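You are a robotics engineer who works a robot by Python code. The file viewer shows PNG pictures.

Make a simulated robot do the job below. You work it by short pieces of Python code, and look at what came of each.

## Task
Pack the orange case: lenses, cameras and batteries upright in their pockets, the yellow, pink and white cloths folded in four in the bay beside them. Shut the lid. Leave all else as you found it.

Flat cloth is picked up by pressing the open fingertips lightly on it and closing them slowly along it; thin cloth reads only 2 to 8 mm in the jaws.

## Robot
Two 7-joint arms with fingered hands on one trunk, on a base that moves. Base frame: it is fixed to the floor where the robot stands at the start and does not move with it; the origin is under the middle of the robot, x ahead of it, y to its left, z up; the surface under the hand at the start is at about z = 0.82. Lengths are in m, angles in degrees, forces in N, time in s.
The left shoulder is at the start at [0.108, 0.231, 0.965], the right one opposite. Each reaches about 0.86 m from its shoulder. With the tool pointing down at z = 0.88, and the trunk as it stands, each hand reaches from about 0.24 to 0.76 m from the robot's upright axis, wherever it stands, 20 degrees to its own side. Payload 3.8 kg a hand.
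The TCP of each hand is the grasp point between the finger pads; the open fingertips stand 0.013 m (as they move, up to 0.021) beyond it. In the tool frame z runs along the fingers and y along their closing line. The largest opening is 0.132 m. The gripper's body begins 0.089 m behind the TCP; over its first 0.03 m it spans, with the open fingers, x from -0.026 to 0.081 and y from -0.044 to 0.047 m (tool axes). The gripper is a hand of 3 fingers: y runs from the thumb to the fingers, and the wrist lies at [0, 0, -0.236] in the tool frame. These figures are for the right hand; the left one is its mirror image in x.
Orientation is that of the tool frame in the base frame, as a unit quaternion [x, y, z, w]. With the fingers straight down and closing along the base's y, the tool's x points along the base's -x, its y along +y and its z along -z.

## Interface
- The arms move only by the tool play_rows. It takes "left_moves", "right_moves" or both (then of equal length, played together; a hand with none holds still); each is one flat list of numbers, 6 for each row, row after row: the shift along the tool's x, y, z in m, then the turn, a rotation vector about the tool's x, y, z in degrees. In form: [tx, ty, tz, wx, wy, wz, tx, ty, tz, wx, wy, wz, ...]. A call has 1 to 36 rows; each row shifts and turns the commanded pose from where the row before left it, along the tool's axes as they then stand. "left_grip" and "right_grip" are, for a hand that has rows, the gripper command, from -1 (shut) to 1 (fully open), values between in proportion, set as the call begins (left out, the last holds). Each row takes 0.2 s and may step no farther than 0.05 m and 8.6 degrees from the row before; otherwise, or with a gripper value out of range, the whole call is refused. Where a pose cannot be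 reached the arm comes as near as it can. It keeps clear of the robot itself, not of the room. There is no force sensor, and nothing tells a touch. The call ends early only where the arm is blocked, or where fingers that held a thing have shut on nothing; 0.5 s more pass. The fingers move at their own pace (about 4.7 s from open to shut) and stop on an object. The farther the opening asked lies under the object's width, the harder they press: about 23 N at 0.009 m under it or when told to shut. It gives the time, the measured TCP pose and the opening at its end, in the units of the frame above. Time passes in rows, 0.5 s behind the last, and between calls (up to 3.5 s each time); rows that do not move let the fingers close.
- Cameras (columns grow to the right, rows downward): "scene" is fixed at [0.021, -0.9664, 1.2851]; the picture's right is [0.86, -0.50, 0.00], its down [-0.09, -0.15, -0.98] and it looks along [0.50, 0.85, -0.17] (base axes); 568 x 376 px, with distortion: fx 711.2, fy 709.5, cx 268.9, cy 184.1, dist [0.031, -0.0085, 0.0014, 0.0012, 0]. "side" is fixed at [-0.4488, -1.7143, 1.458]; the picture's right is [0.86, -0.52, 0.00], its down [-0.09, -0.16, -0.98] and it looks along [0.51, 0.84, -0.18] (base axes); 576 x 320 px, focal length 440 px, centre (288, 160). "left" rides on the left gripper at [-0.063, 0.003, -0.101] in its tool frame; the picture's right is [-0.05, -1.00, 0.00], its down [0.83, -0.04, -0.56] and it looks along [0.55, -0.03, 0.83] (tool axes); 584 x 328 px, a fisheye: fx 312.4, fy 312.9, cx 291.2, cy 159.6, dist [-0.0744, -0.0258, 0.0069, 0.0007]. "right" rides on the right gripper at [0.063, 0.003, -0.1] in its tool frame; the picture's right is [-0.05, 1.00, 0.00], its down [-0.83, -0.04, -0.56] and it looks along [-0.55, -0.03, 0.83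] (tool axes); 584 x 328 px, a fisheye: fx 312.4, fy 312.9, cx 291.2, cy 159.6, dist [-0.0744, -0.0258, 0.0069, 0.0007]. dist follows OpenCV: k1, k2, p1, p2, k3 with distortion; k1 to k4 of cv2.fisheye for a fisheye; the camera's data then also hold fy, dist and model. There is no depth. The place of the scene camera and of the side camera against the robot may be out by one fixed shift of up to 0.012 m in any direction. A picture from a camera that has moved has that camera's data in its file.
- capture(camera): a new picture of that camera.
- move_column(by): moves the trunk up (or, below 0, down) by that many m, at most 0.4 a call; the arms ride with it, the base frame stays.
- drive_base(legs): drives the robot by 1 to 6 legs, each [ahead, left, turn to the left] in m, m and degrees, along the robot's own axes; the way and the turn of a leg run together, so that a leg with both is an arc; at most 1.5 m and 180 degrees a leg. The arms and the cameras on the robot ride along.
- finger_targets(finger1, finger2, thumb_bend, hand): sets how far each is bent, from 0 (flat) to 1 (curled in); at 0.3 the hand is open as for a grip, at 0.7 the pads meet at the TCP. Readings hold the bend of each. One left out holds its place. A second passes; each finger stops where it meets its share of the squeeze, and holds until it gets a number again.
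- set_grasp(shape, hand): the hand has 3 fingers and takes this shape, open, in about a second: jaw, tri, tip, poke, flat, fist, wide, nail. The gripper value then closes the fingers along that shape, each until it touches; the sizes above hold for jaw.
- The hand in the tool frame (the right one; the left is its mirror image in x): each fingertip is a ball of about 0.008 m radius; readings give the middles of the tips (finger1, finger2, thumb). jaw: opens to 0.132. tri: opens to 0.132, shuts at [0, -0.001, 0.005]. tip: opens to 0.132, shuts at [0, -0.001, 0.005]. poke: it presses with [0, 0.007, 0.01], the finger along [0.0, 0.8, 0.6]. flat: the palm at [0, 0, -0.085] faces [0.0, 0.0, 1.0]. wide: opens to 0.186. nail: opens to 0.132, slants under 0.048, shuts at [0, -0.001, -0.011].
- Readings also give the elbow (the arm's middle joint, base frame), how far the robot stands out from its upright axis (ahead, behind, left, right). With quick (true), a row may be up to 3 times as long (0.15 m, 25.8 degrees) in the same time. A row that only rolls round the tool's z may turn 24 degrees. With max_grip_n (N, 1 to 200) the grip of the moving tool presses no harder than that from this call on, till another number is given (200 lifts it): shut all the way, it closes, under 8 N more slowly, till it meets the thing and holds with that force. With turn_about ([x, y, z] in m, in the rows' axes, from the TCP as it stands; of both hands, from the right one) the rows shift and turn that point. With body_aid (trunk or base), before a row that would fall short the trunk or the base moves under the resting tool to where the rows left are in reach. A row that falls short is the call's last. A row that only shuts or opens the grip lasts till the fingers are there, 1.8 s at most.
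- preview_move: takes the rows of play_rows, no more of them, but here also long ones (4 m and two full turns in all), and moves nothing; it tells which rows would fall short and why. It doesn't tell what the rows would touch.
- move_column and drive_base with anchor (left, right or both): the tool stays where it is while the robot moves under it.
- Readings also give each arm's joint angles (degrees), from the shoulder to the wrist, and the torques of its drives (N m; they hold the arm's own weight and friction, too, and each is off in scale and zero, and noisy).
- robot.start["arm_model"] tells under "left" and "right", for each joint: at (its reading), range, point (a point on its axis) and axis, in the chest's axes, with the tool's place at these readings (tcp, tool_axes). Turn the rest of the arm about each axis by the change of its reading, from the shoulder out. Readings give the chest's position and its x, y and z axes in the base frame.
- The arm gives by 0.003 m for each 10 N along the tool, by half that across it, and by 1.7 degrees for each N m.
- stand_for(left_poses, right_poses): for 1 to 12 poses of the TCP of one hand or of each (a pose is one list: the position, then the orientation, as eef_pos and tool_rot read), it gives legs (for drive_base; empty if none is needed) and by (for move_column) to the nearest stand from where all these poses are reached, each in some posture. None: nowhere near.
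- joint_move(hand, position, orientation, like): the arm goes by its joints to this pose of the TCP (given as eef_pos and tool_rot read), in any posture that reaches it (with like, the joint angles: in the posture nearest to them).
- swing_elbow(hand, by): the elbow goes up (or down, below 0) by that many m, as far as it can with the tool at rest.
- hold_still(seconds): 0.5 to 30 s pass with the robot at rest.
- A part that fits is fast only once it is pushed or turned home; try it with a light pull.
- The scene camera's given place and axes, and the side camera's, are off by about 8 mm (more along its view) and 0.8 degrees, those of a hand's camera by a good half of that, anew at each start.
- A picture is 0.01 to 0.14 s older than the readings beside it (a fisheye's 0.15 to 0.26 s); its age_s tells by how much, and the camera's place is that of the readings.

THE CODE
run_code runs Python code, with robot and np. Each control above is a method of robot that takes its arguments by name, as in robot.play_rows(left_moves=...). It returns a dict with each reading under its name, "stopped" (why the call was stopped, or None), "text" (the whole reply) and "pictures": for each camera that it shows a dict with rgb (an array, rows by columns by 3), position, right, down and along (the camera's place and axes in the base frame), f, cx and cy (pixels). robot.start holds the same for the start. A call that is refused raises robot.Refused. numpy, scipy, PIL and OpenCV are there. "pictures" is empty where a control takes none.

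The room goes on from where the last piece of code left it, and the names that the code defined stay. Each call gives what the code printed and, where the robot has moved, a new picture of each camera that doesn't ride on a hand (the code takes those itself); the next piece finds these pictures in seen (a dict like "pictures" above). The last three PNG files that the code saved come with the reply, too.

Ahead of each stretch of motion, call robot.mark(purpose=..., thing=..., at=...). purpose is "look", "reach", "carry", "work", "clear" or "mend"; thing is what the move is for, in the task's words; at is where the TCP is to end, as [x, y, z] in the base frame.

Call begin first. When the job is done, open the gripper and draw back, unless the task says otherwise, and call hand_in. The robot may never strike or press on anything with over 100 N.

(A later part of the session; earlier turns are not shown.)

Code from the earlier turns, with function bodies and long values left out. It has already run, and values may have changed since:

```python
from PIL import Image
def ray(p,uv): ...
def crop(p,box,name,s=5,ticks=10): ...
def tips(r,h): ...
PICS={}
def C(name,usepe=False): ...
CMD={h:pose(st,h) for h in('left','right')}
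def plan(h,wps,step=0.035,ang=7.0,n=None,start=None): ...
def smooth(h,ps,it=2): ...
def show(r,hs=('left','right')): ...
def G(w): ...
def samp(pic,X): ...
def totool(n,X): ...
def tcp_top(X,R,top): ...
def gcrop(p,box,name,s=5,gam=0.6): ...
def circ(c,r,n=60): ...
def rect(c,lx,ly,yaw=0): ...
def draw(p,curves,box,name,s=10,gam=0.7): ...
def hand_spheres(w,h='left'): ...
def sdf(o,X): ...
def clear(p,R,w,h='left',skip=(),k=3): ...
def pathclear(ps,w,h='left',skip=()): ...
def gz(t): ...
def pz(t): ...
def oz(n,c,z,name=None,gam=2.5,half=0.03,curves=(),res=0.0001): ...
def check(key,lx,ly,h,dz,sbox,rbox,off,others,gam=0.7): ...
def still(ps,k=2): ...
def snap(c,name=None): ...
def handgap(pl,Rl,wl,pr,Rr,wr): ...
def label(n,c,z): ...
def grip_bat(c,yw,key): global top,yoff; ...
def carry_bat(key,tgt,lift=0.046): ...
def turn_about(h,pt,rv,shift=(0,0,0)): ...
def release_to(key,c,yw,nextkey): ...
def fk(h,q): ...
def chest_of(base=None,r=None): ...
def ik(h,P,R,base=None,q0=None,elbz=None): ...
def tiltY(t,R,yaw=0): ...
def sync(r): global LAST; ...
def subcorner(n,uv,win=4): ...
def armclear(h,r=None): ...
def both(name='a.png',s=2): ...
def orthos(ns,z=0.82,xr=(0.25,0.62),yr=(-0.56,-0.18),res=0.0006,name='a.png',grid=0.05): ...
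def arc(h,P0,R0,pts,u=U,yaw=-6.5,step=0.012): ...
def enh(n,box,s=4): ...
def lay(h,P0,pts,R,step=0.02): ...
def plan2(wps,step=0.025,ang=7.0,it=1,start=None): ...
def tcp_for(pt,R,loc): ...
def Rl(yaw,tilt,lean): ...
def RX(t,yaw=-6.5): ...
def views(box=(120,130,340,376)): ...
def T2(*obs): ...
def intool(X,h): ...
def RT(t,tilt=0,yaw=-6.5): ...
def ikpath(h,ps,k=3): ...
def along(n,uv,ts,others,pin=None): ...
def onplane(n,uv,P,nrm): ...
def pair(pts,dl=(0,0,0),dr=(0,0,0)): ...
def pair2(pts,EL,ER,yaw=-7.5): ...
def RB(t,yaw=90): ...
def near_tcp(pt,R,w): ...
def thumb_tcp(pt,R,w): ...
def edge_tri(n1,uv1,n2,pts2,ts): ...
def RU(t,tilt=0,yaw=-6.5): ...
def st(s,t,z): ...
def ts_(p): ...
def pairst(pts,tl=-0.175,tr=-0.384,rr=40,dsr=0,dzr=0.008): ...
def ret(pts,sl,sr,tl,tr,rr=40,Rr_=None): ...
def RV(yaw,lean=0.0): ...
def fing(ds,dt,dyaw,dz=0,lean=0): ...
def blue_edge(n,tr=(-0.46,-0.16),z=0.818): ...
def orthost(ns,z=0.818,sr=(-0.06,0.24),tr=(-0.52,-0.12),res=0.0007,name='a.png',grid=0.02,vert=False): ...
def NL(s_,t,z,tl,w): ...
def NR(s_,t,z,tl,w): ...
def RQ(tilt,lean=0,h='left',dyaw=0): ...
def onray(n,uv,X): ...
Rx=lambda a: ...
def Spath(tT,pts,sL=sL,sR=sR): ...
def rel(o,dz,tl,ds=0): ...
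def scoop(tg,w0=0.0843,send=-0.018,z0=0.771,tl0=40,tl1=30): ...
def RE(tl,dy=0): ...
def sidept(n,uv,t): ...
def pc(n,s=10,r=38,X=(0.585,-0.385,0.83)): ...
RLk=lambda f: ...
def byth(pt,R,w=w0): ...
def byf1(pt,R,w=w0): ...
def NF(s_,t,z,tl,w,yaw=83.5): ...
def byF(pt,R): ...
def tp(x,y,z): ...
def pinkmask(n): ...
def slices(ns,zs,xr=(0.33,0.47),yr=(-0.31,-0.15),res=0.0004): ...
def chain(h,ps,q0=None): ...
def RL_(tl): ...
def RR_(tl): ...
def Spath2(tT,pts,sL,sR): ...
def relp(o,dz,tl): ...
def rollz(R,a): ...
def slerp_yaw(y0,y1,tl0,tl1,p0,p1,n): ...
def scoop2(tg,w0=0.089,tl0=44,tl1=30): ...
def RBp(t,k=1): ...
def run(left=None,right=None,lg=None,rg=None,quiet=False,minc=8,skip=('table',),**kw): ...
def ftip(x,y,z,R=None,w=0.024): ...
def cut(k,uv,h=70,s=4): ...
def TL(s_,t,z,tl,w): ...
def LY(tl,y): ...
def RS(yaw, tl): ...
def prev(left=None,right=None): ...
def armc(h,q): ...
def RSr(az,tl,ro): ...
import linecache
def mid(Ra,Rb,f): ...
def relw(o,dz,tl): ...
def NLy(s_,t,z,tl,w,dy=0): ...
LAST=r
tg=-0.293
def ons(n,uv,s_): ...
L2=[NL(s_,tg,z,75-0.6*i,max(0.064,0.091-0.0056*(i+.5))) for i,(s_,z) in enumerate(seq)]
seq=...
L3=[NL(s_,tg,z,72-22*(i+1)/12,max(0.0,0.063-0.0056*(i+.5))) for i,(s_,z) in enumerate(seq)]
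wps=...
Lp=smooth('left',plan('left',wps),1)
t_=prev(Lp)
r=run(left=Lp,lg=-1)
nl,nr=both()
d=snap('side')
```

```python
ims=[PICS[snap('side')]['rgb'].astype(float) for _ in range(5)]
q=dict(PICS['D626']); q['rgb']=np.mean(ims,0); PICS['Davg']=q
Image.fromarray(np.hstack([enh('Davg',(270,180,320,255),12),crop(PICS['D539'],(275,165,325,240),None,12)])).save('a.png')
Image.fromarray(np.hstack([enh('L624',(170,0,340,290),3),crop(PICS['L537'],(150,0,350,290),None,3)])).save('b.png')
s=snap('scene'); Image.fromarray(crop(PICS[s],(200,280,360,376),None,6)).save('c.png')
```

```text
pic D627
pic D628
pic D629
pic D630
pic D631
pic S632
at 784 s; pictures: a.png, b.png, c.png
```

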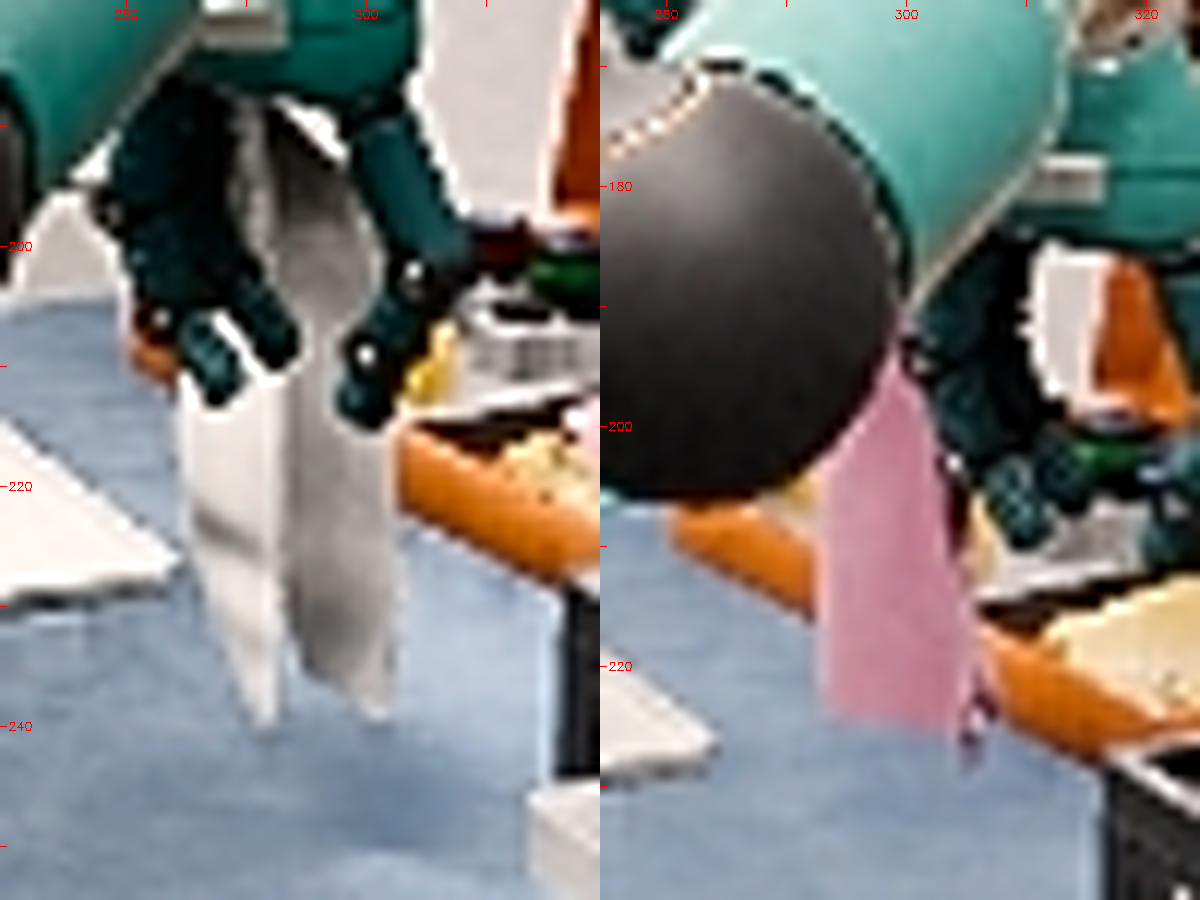

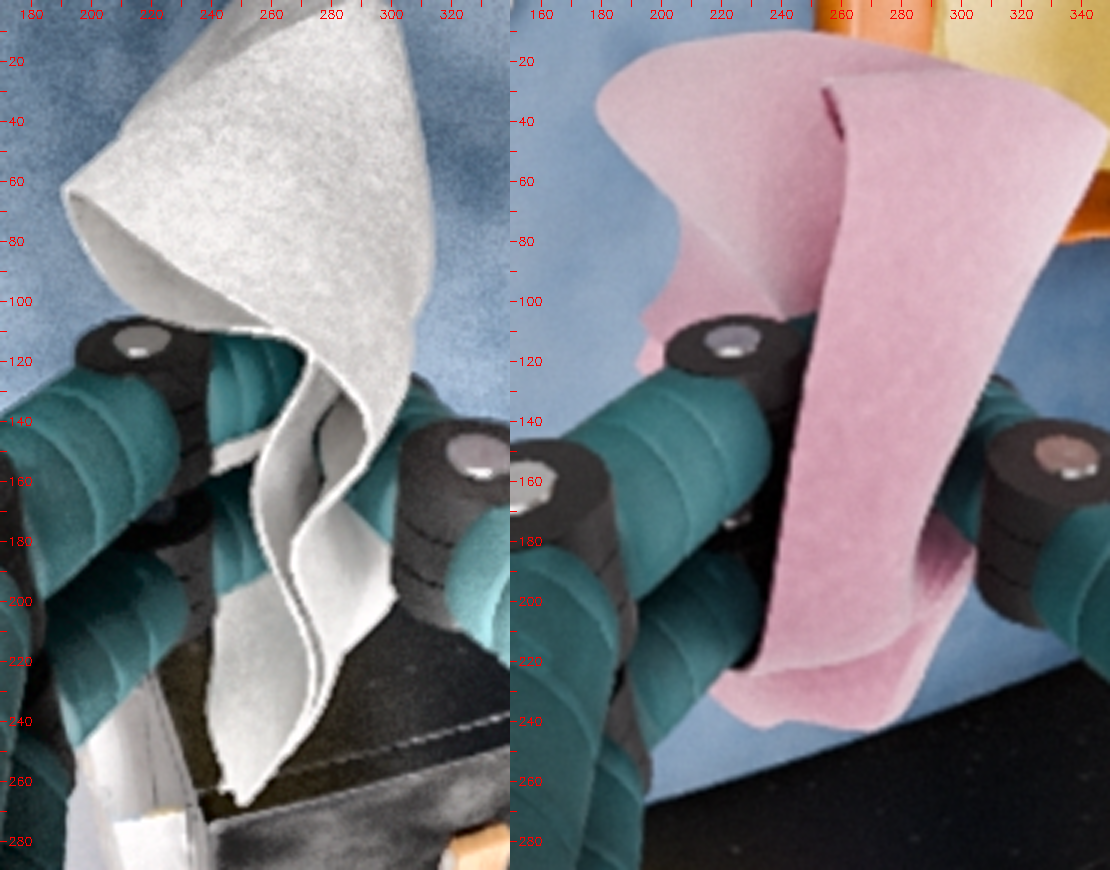

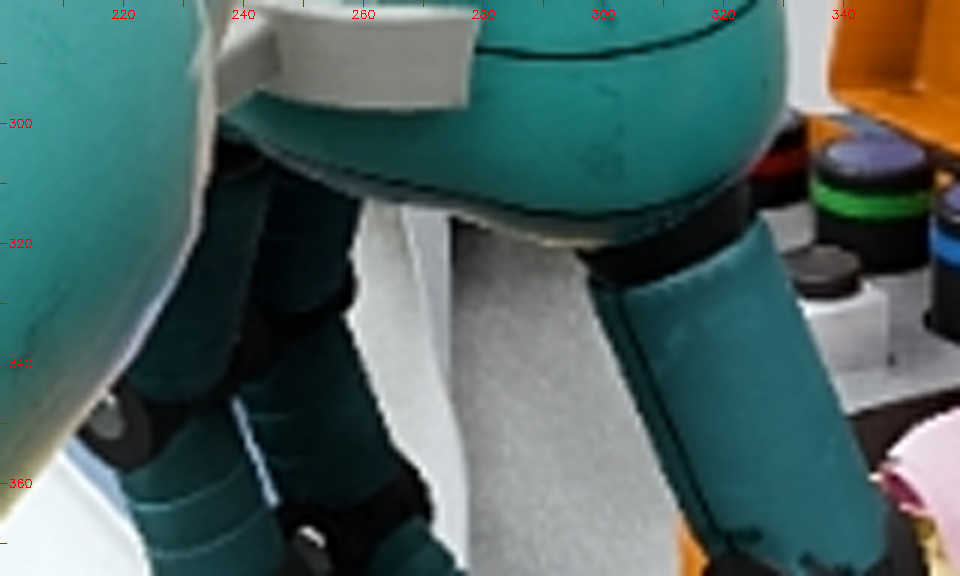

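```python
hd=np.array([np.cos(np.radians(-7.7)),np.sin(np.radians(-7.7)),0])
print(clear(CMD['left'][0]+hd*0.09,CMD['left'][1],0,'left'),clear(CMD['right'][0]+hd*0.09,CMD['right'][1],0.026,'right'))
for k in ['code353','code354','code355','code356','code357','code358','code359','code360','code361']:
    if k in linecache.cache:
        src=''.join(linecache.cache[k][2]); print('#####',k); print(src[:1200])
r=robot.drive_base(legs=[[0.09,0,0]]); sync(r); show(r)
print(ts_(CMD['left'][0]),ts_(CMD['right'][0]))
nl,nr=both(); d=snap('side'); Image.fromarray(crop(PICS[d],(265,165,360,265),None,9)).save('b.png')
```

```text
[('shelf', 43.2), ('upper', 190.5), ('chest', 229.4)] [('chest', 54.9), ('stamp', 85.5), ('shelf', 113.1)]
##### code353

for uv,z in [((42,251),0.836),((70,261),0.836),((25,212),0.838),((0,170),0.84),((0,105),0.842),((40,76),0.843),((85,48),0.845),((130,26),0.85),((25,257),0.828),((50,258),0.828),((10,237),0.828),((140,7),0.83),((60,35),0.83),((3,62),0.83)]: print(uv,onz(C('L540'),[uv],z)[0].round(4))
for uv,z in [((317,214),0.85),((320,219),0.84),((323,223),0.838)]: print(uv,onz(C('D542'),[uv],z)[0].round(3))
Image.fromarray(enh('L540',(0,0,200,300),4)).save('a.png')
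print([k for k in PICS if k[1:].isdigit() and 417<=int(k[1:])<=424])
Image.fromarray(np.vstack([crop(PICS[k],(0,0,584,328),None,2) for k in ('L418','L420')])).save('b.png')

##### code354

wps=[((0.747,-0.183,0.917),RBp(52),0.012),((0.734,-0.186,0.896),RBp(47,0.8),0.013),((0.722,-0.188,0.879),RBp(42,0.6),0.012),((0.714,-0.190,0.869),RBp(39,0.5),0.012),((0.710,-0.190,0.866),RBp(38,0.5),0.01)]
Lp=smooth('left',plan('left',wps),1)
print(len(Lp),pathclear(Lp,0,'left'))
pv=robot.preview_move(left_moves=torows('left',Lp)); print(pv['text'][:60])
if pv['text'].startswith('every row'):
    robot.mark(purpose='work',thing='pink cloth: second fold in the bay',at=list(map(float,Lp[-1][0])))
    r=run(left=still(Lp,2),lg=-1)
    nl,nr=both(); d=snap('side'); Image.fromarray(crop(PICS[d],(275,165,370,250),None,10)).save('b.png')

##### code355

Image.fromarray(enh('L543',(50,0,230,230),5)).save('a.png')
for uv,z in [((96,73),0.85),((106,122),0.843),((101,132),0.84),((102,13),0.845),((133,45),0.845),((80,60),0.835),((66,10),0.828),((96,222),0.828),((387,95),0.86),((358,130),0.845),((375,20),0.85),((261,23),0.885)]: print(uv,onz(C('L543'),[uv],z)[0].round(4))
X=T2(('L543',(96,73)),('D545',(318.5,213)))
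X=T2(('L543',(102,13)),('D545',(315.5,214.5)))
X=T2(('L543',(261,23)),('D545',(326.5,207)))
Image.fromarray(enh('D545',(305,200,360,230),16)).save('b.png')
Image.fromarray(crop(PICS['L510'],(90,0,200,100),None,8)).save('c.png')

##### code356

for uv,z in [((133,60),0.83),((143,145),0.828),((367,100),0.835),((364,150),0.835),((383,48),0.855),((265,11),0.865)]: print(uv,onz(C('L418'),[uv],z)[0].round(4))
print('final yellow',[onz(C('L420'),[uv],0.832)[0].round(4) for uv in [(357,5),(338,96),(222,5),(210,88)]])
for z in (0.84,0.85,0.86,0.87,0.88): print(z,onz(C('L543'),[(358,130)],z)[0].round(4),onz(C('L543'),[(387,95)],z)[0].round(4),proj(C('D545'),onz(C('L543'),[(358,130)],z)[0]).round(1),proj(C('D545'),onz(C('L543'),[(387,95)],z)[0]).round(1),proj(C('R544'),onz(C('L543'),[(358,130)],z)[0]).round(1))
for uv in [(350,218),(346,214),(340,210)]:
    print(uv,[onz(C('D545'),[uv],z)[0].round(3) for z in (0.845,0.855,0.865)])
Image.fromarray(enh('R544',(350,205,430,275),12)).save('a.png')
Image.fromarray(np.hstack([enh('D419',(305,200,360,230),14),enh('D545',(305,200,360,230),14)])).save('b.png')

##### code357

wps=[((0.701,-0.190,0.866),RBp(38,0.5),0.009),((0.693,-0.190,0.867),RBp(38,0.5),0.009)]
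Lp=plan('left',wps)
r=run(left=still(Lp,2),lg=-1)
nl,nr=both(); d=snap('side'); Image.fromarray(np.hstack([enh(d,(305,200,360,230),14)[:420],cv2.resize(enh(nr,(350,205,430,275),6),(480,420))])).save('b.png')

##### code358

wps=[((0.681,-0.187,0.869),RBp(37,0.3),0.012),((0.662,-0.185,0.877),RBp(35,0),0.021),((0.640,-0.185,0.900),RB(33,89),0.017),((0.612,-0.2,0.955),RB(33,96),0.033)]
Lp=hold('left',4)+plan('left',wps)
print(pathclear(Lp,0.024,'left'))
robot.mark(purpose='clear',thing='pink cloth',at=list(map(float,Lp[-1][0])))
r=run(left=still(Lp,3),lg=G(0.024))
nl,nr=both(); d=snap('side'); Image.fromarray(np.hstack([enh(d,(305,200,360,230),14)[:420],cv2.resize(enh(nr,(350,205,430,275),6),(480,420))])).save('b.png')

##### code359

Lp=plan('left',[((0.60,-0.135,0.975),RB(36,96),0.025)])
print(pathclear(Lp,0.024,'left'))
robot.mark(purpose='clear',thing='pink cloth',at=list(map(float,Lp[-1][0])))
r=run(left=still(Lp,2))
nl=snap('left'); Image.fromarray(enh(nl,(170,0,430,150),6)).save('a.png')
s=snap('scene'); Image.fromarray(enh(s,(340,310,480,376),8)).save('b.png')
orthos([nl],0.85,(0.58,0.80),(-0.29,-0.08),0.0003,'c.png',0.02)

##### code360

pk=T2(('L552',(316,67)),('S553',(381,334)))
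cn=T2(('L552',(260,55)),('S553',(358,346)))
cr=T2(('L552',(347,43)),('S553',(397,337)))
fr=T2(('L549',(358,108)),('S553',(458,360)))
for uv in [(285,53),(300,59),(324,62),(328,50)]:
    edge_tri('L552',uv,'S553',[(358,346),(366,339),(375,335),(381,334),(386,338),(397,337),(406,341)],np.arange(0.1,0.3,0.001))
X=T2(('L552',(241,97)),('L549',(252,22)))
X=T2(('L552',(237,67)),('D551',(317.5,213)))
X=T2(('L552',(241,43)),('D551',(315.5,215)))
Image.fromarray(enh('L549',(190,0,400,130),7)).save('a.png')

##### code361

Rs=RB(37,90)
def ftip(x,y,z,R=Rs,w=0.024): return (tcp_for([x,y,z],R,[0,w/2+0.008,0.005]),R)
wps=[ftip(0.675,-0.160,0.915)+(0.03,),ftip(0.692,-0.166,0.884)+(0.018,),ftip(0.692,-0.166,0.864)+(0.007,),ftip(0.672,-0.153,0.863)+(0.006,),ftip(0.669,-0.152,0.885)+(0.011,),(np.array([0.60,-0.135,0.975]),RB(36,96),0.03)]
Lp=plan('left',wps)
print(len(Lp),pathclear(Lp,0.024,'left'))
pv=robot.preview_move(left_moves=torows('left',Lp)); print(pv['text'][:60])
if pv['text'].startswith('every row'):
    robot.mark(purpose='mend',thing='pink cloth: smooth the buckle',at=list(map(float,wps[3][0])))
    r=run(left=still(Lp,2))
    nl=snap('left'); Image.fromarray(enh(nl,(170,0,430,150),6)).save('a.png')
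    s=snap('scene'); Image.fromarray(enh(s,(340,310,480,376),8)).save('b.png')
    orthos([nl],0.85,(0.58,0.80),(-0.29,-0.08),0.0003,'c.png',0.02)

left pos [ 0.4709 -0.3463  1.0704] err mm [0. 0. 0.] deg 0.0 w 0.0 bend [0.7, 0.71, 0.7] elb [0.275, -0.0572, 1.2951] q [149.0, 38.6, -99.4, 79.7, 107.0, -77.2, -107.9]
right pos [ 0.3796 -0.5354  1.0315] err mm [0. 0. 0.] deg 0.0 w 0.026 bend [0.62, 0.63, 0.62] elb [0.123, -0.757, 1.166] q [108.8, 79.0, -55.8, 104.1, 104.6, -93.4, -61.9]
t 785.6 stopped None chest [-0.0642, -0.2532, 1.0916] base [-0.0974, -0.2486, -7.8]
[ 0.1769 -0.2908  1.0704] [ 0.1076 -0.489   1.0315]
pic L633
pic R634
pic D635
at 787 s; pictures: scene, side, a.png, b.png
```

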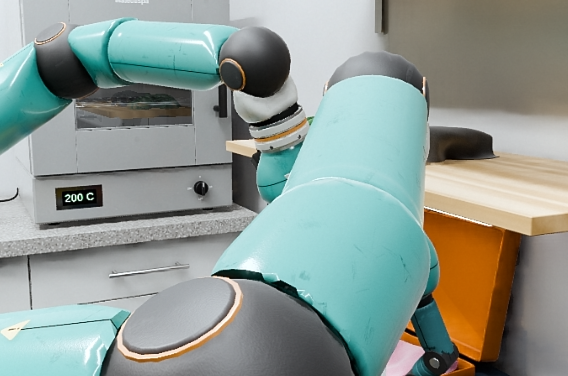

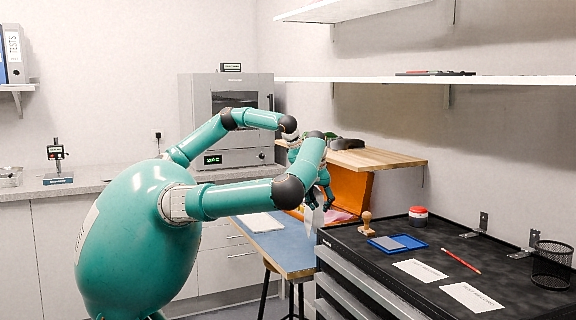

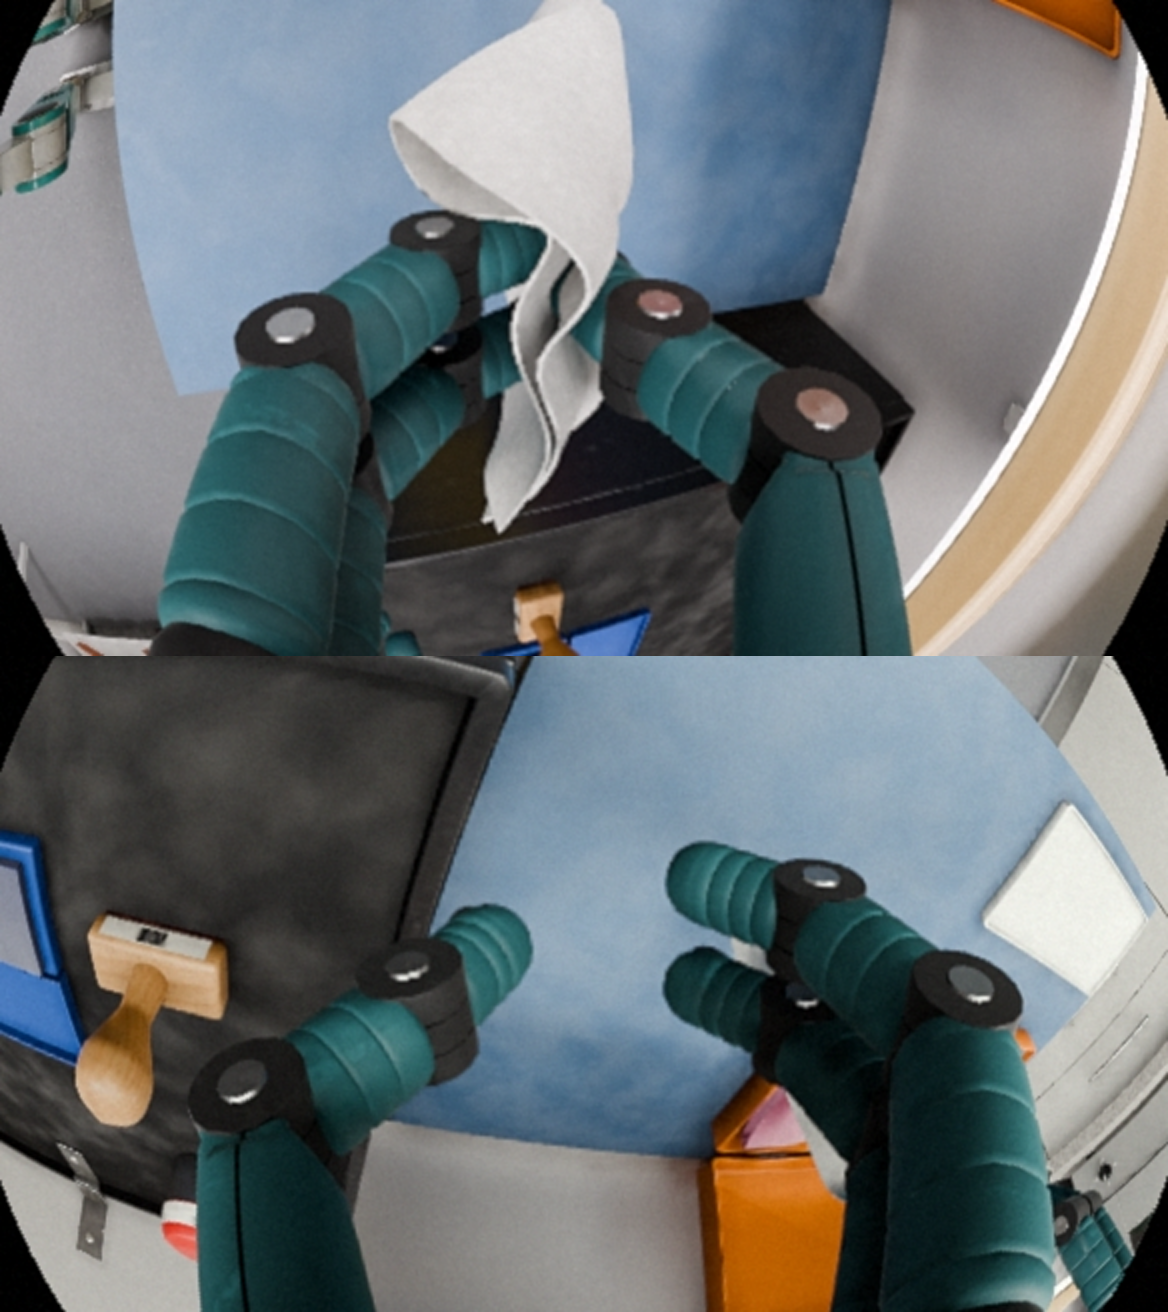

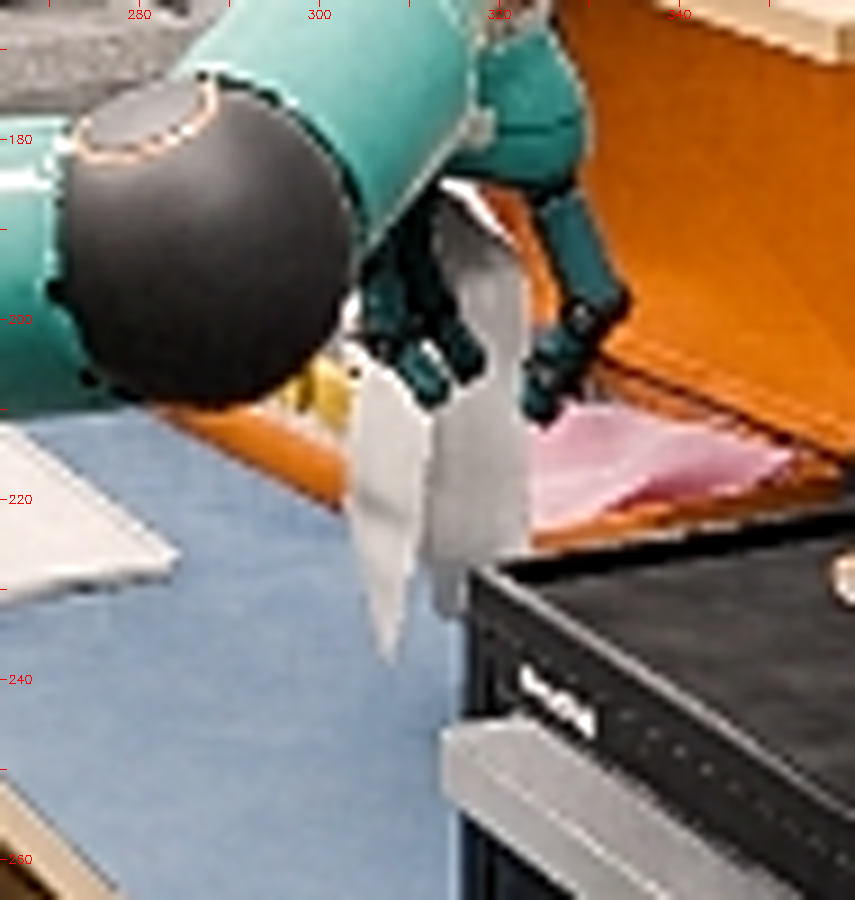

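```python
for uv,t in [((308,238.5),-0.345),((308,238.5),-0.33),((313,232),-0.28),((312,225),-0.23),((323,215),-0.345),((304,215),-0.24),((312,215),-0.35)]: print(uv,t,sidept('D635',uv,t))
for uv,t in [((291,241),-0.345),((301,239),-0.345),((293,232),-0.23),((294,236),-0.28)]: print(uv,t,sidept('Davg',uv,t))
yb=-0.183
for x,z in [(0.50,1.07),(0.55,1.06),(0.60,1.055),(0.63,1.055),(0.66,1.05),(0.66,1.04),(0.70,1.01),(0.73,0.98),(0.755,0.955)]:
    print(x,z,[(tl,clear(np.array([x,yb,z]),RBp(tl),0,'left',skip=('table',))[0]) for tl in (45,55,65,72,80)])
```

```text
(308, 238.5) -0.345 [ 0.1456 -0.345   0.8593]
(308, 238.5) -0.33 [ 0.1534 -0.33    0.8529]
(313, 232) -0.28 [ 0.2014 -0.28    0.8552]
(312, 225) -0.23 [ 0.2232 -0.23    0.8654]
(323, 215) -0.345 [ 0.2091 -0.345   0.9433]
(304, 215) -0.24 [ 0.1813 -0.24    0.9165]
(312, 215) -0.35 [ 0.1591 -0.35    0.9515]
(291, 241) -0.345 [ 0.0746 -0.345   0.8609]
(301, 239) -0.345 [ 0.1161 -0.345   0.8621]
(293, 232) -0.23 [ 0.1374 -0.23    0.8485]
(294, 236) -0.28 [ 0.118  -0.28    0.8516]
0.5 1.07 [(45, ('shelf', 58.6)), (55, ('shelf', 67.3)), (65, ('shelf', 73.4)), (72, ('shelf', 76.5)), (80, ('shelf', 78.9))]
0.55 1.06 [(45, ('shelf', 11.3)), (55, ('shelf', 22.4)), (65, ('shelf', 33.3)), (72, ('shelf', 39.9)), (80, ('shelf', 46.5))]
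0.6 1.055 [(45, ('shelf', -9.1)), (55, ('shelf', -0.3)), (65, ('shelf', 6.2)), (72, ('shelf', 9.8)), (80, ('shelf', 16.0))]
0.63 1.055 [(45, ('shelf', -23.9)), (55, ('shelf', -9.1)), (65, ('shelf', 4.6)), (72, ('shelf', 9.8)), (80, ('shelf', 14.6))]
0.66 1.05 [(45, ('shelf', -34.2)), (55, ('shelf', -23.0)), (65, ('shelf', -6.6)), (72, ('shelf', 6.2)), (80, ('shelf', 19.6))]
0.66 1.04 [(45, ('shelf', -37.7)), (55, ('shelf', -20.5)), (65, ('shelf', 2.2)), (72, ('shelf', 15.9)), (80, ('shelf', 29.6))]
0.7 1.01 [(45, ('shelf', -39.8)), (55, ('shelf', -10.3)), (65, ('shelf', 20.6)), (72, ('shelf', 38.8)), (80, ('shelf', 55.7))]
0.73 0.98 [(45, ('shelf', -39.9)), (55, ('shelf', -2.9)), (65, ('shelf', 34.7)), (72, ('shelf', 60.0)), (80, ('shelf', 85.7))]
0.755 0.955 [(45, ('shelf', -26.3)), (55, ('shelf', 5.7)), (65, ('shelf', 45.2)), (72, ('shelf', 73.8)), (80, ('lidR', 73.7))]
at 787 s; pictures: none, as the robot has not moved
```

```python
def RBw(t): return RB(t,88.8)
wps=[((0.482,-0.275,1.062),RB(33,86),0.026),((0.495,-0.20,1.053),RBw(45),0.024),((0.545,yb,1.046),RBw(60),0.02),((0.60,yb,1.041),RBw(70),0.018),((0.66,yb,1.036),RBw(73),0.016)]
Lp=smooth('left',plan('left',wps),1)
print(len(Lp),pathclear(Lp,0,'left'),min(handgap(p,R,0,*CMD['right'],0.024) for p,R in Lp))
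q=None
for p,R in Lp[::3]+[Lp[-1]]:
    q,e,el=ik('left',p,R,q0=q); print(q.astype(int).tolist(),e,el,armc('left',q))
t_=prev(Lp); print(t_[:100]); assert t_.startswith('every row')
```

```text
18 [('shelf', 21.9), ('lidtop', 136.4), ('lidR', 140.0), ('items', 142.4)] 0.13962042599366692
[150, 43, -101, 87, 103, -75, -104] 0.0 [ 0.272 -0.034  1.301] {}
[152, 54, -105, 104, 89, -71, -94] 0.0 [0.262 0.029 1.306] {}
[151, 63, -109, 116, 73, -69, -85] 0.0 [0.253 0.079 1.296] {}
[145, 64, -112, 119, 49, -69, -74] 0.0 [0.265 0.089 1.272] {}
[140, 62, -114, 114, 36, -68, -70] 0.0 [0.279 0.081 1.253] {}
[137, 59, -114, 106, 30, -64, -69] 0.0 [0.292 0.069 1.237] {}
[134, 57, -114, 99, 28, -61, -69] 0.0 [0.3   0.06  1.227] {'shelf': 0.098}
every row is in reach
left fingertips at the last pose, as now bent (base frame): [[0.664, -0.171, 1
at 789 s; pictures: scene, side
```

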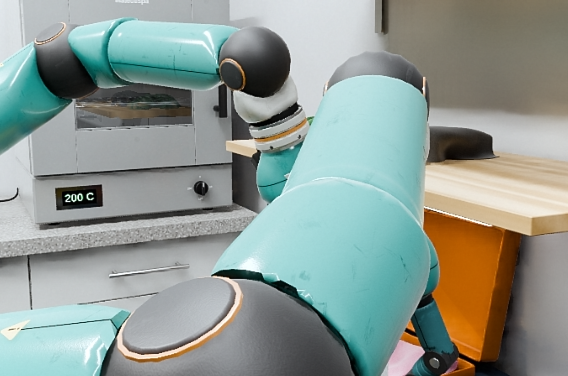

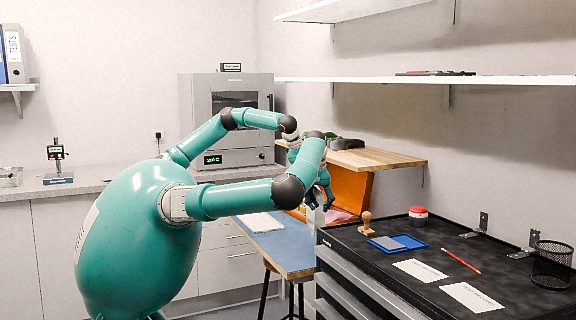

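```python
wps=[((0.482,-0.278,1.062),RB(33,86),0.026),((0.494,-0.21,1.055),RBw(43),0.022),((0.505,yb,1.052),RBw(48),0.011)]
Lp=smooth('left',plan('left',wps),1)
robot.mark(purpose='carry',thing='white cloth',at=[0.66,yb,1.036])
r=run(left=still(Lp,3),lg=-1)
nl,nr=both(); d=snap('side'); Image.fromarray(crop(PICS[d],(265,165,360,265),None,9)).save('b.png')
```

```text
left pos [ 0.5052 -0.183   1.0513] err mm [ 0.2  0.  -0.7] deg 0.2 w 0.0 bend [0.71, 0.71, 0.7] elb [0.25, 0.0991, 1.287] q [149.2, 66.7, -108.8, 119.0, 67.9, -69.4, -84.4]
t 791.6 stopped None chest [-0.0636, -0.2534, 1.0916] base [-0.0972, -0.2487, -7.8]
pic L636
pic R637
pic D638
at 793 s; pictures: scene, side, a.png, b.png
```

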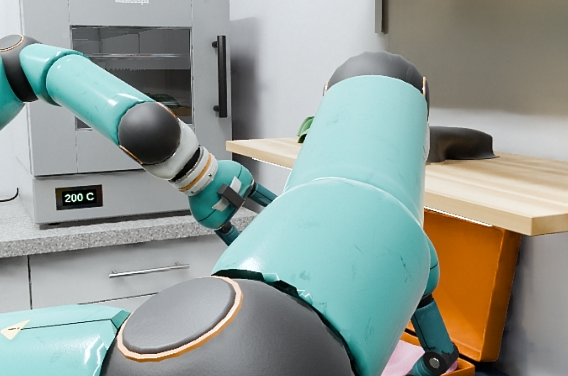

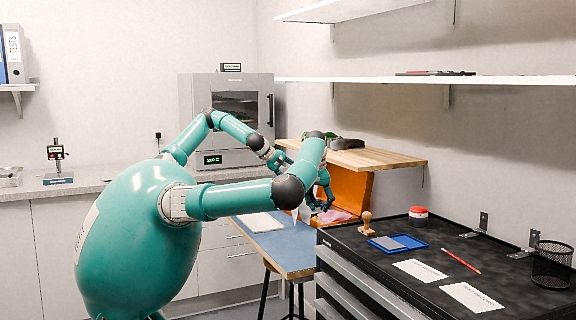

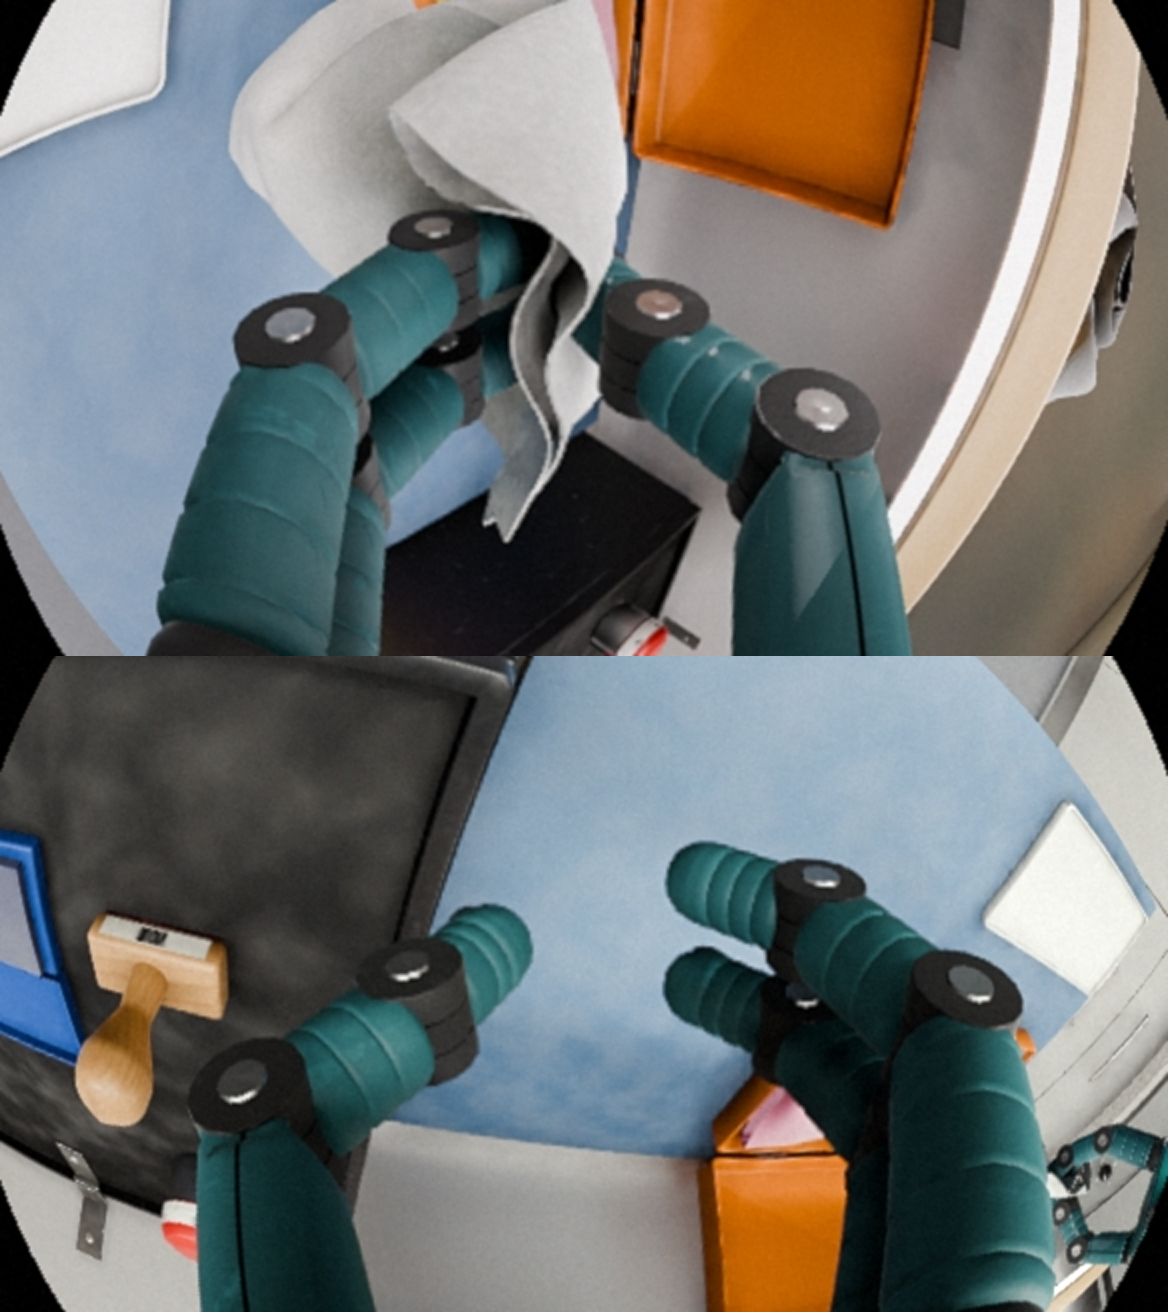

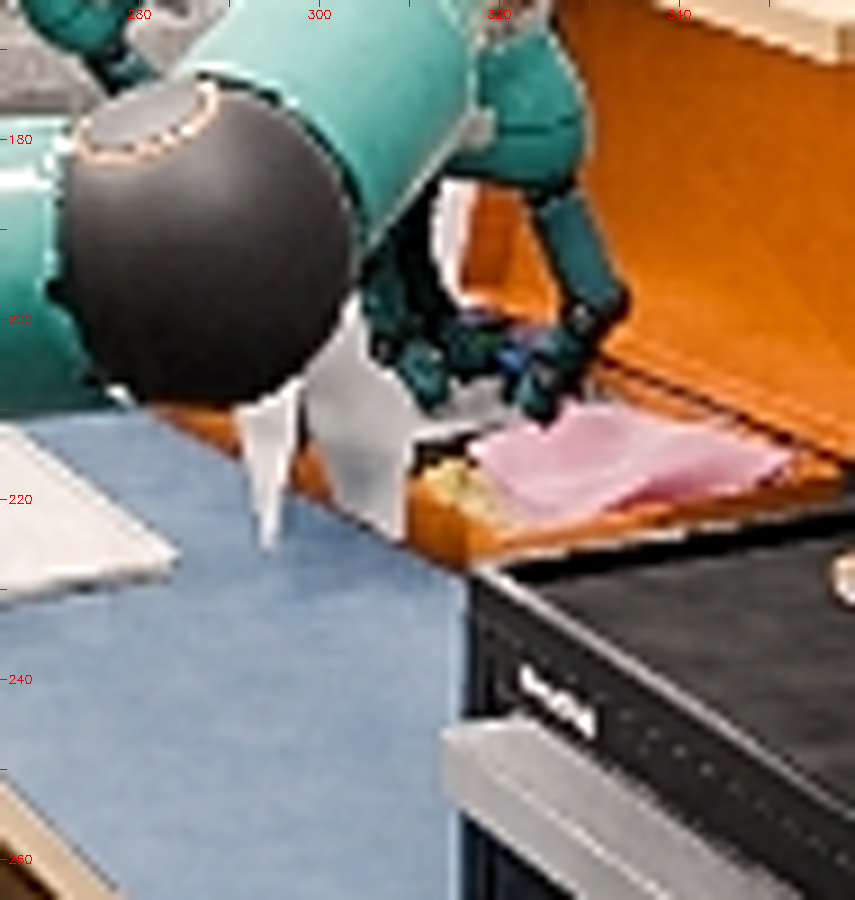

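```python
Image.fromarray(enh('L636',(90,0,330,160),5)).save('a.png')
for uv in [(115,72),(122,88),(125,45)]:
    X=T2(('L636',uv),('D638',(294.5,226)))
ims=[PICS[snap('side')]['rgb'].astype(float) for _ in range(5)]
q=dict(PICS['D638']); q['rgb']=np.mean(ims,0); PICS['Davg']=q
Image.fromarray(enh('Davg',(280,190,325,235),18)).save('b.png')
Image.fromarray(enh('R637',(480,200,584,328),7)).save('c.png')
for uv in [(309,224.5),(310,212),(301,217)]:
    o,d=ray(C('D638'),[uv])
    for y in (-0.245,-0.22,-0.12): print(uv,(o+d[0]*(y-o[1])/d[0][1]).round(3))
```

```text
[ 0.502  -0.1927  0.8361] [0.0007, 0.0007]
[ 0.4997 -0.2061  0.8427] [0.0063, 0.0063]
[ 0.5174 -0.1706  0.8273] [0.0021, 0.0021]
pic D639
pic D640
pic D641
pic D642
pic D643
(309, 224.5) [ 0.54  -0.245  0.851]
(309, 224.5) [ 0.557 -0.22   0.841]
(309, 224.5) [ 0.625 -0.12   0.799]
(310, 212) [ 0.545 -0.245  0.905]
(310, 212) [ 0.562 -0.22   0.895]
(310, 212) [ 0.63  -0.12   0.858]
(301, 217) [ 0.5   -0.245  0.891]
(301, 217) [ 0.516 -0.22   0.881]
(301, 217) [ 0.581 -0.12   0.842]
at 793 s; pictures: a.png, b.png, c.png
```

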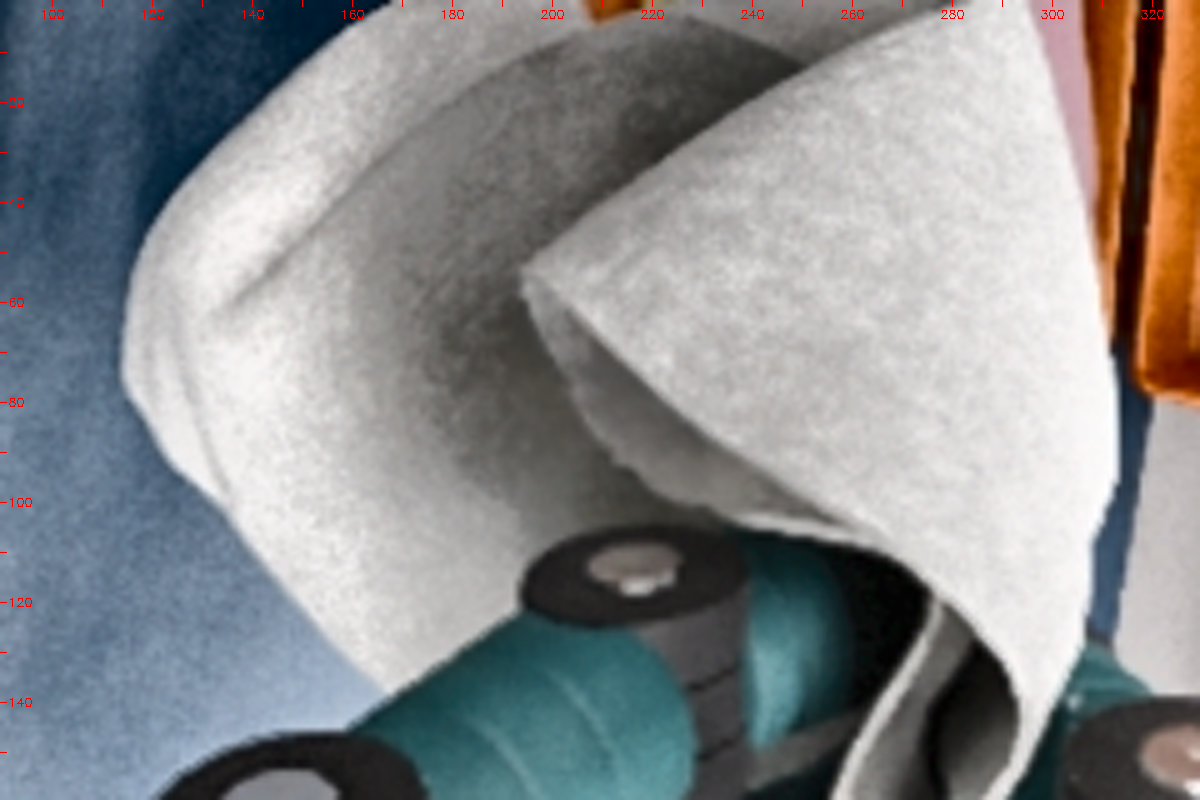

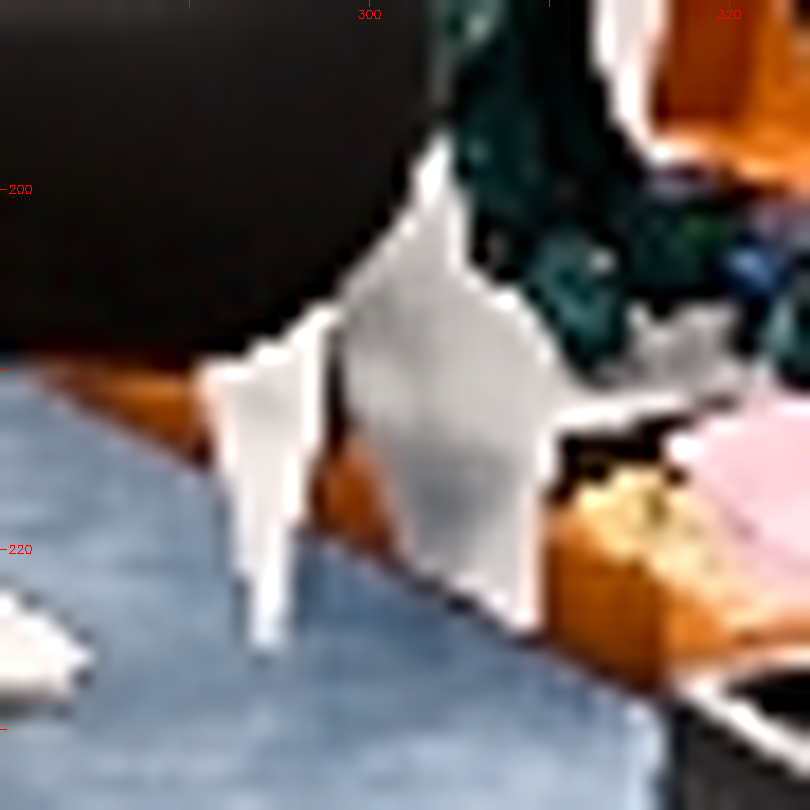

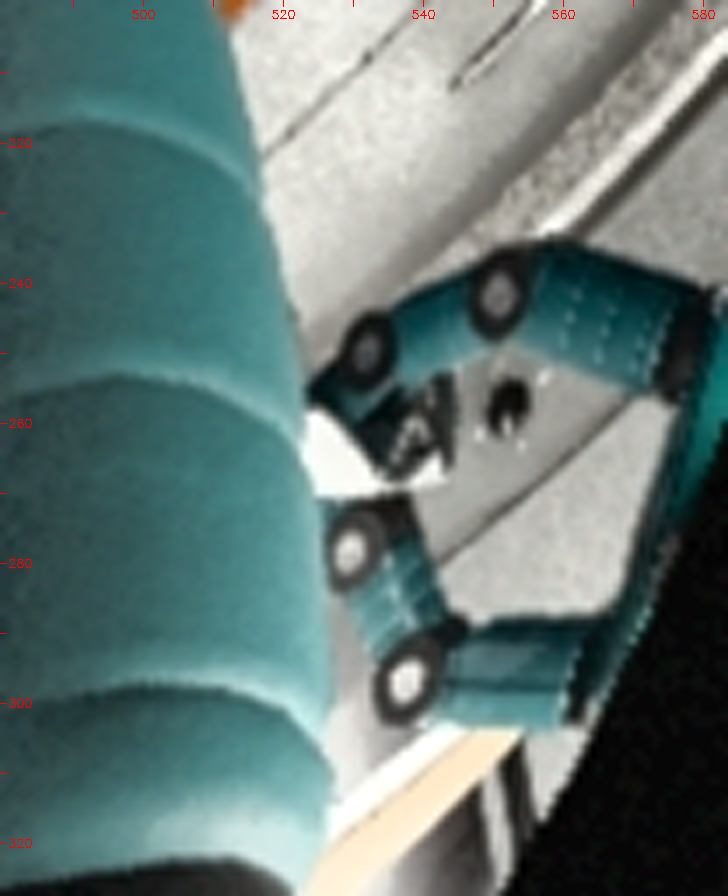

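```python
yb=-0.187
wps=[((0.548,yb,1.046),RBw(61),0.017),((0.60,yb,1.041),RBw(70),0.017),((0.66,yb,1.036),RBw(73),0.015)]
Lp=smooth('left',plan('left',wps),1)
print(len(Lp),pathclear(Lp,0,'left'))
t_=prev(Lp); print(t_[:60]); assert t_.startswith('every row')
robot.mark(purpose='work',thing='white cloth: second fold in the bay',at=list(map(float,Lp[-1][0])))
r=run(left=still(Lp,2),lg=-1,minc=15)
nl,nr=both(); d=snap('side'); Image.fromarray(enh(d,(290,180,360,235),14)).save('b.png')
```

```text
12 [('shelf', 21.8), ('lidtop', 136.4), ('lidR', 138.0), ('wallF', 143.2)]
every row is in reach
left fingertips at the last pose, as n
left pos [ 0.6602 -0.1865  1.0355] err mm [ 0.2  0.5 -0.5] deg 0.3 w 0.0 bend [0.71, 0.7, 0.7] elb [0.302, 0.0579, 1.2239] q [133.7, 56.9, -113.1, 98.8, 28.0, -61.3, -69.4]
t 795.6 stopped None chest [-0.0638, -0.2534, 1.0919] base [-0.0972, -0.2487, -7.8]
pic L644
pic R645
pic D646
at 796 s; pictures: scene, side, a.png, b.png
```

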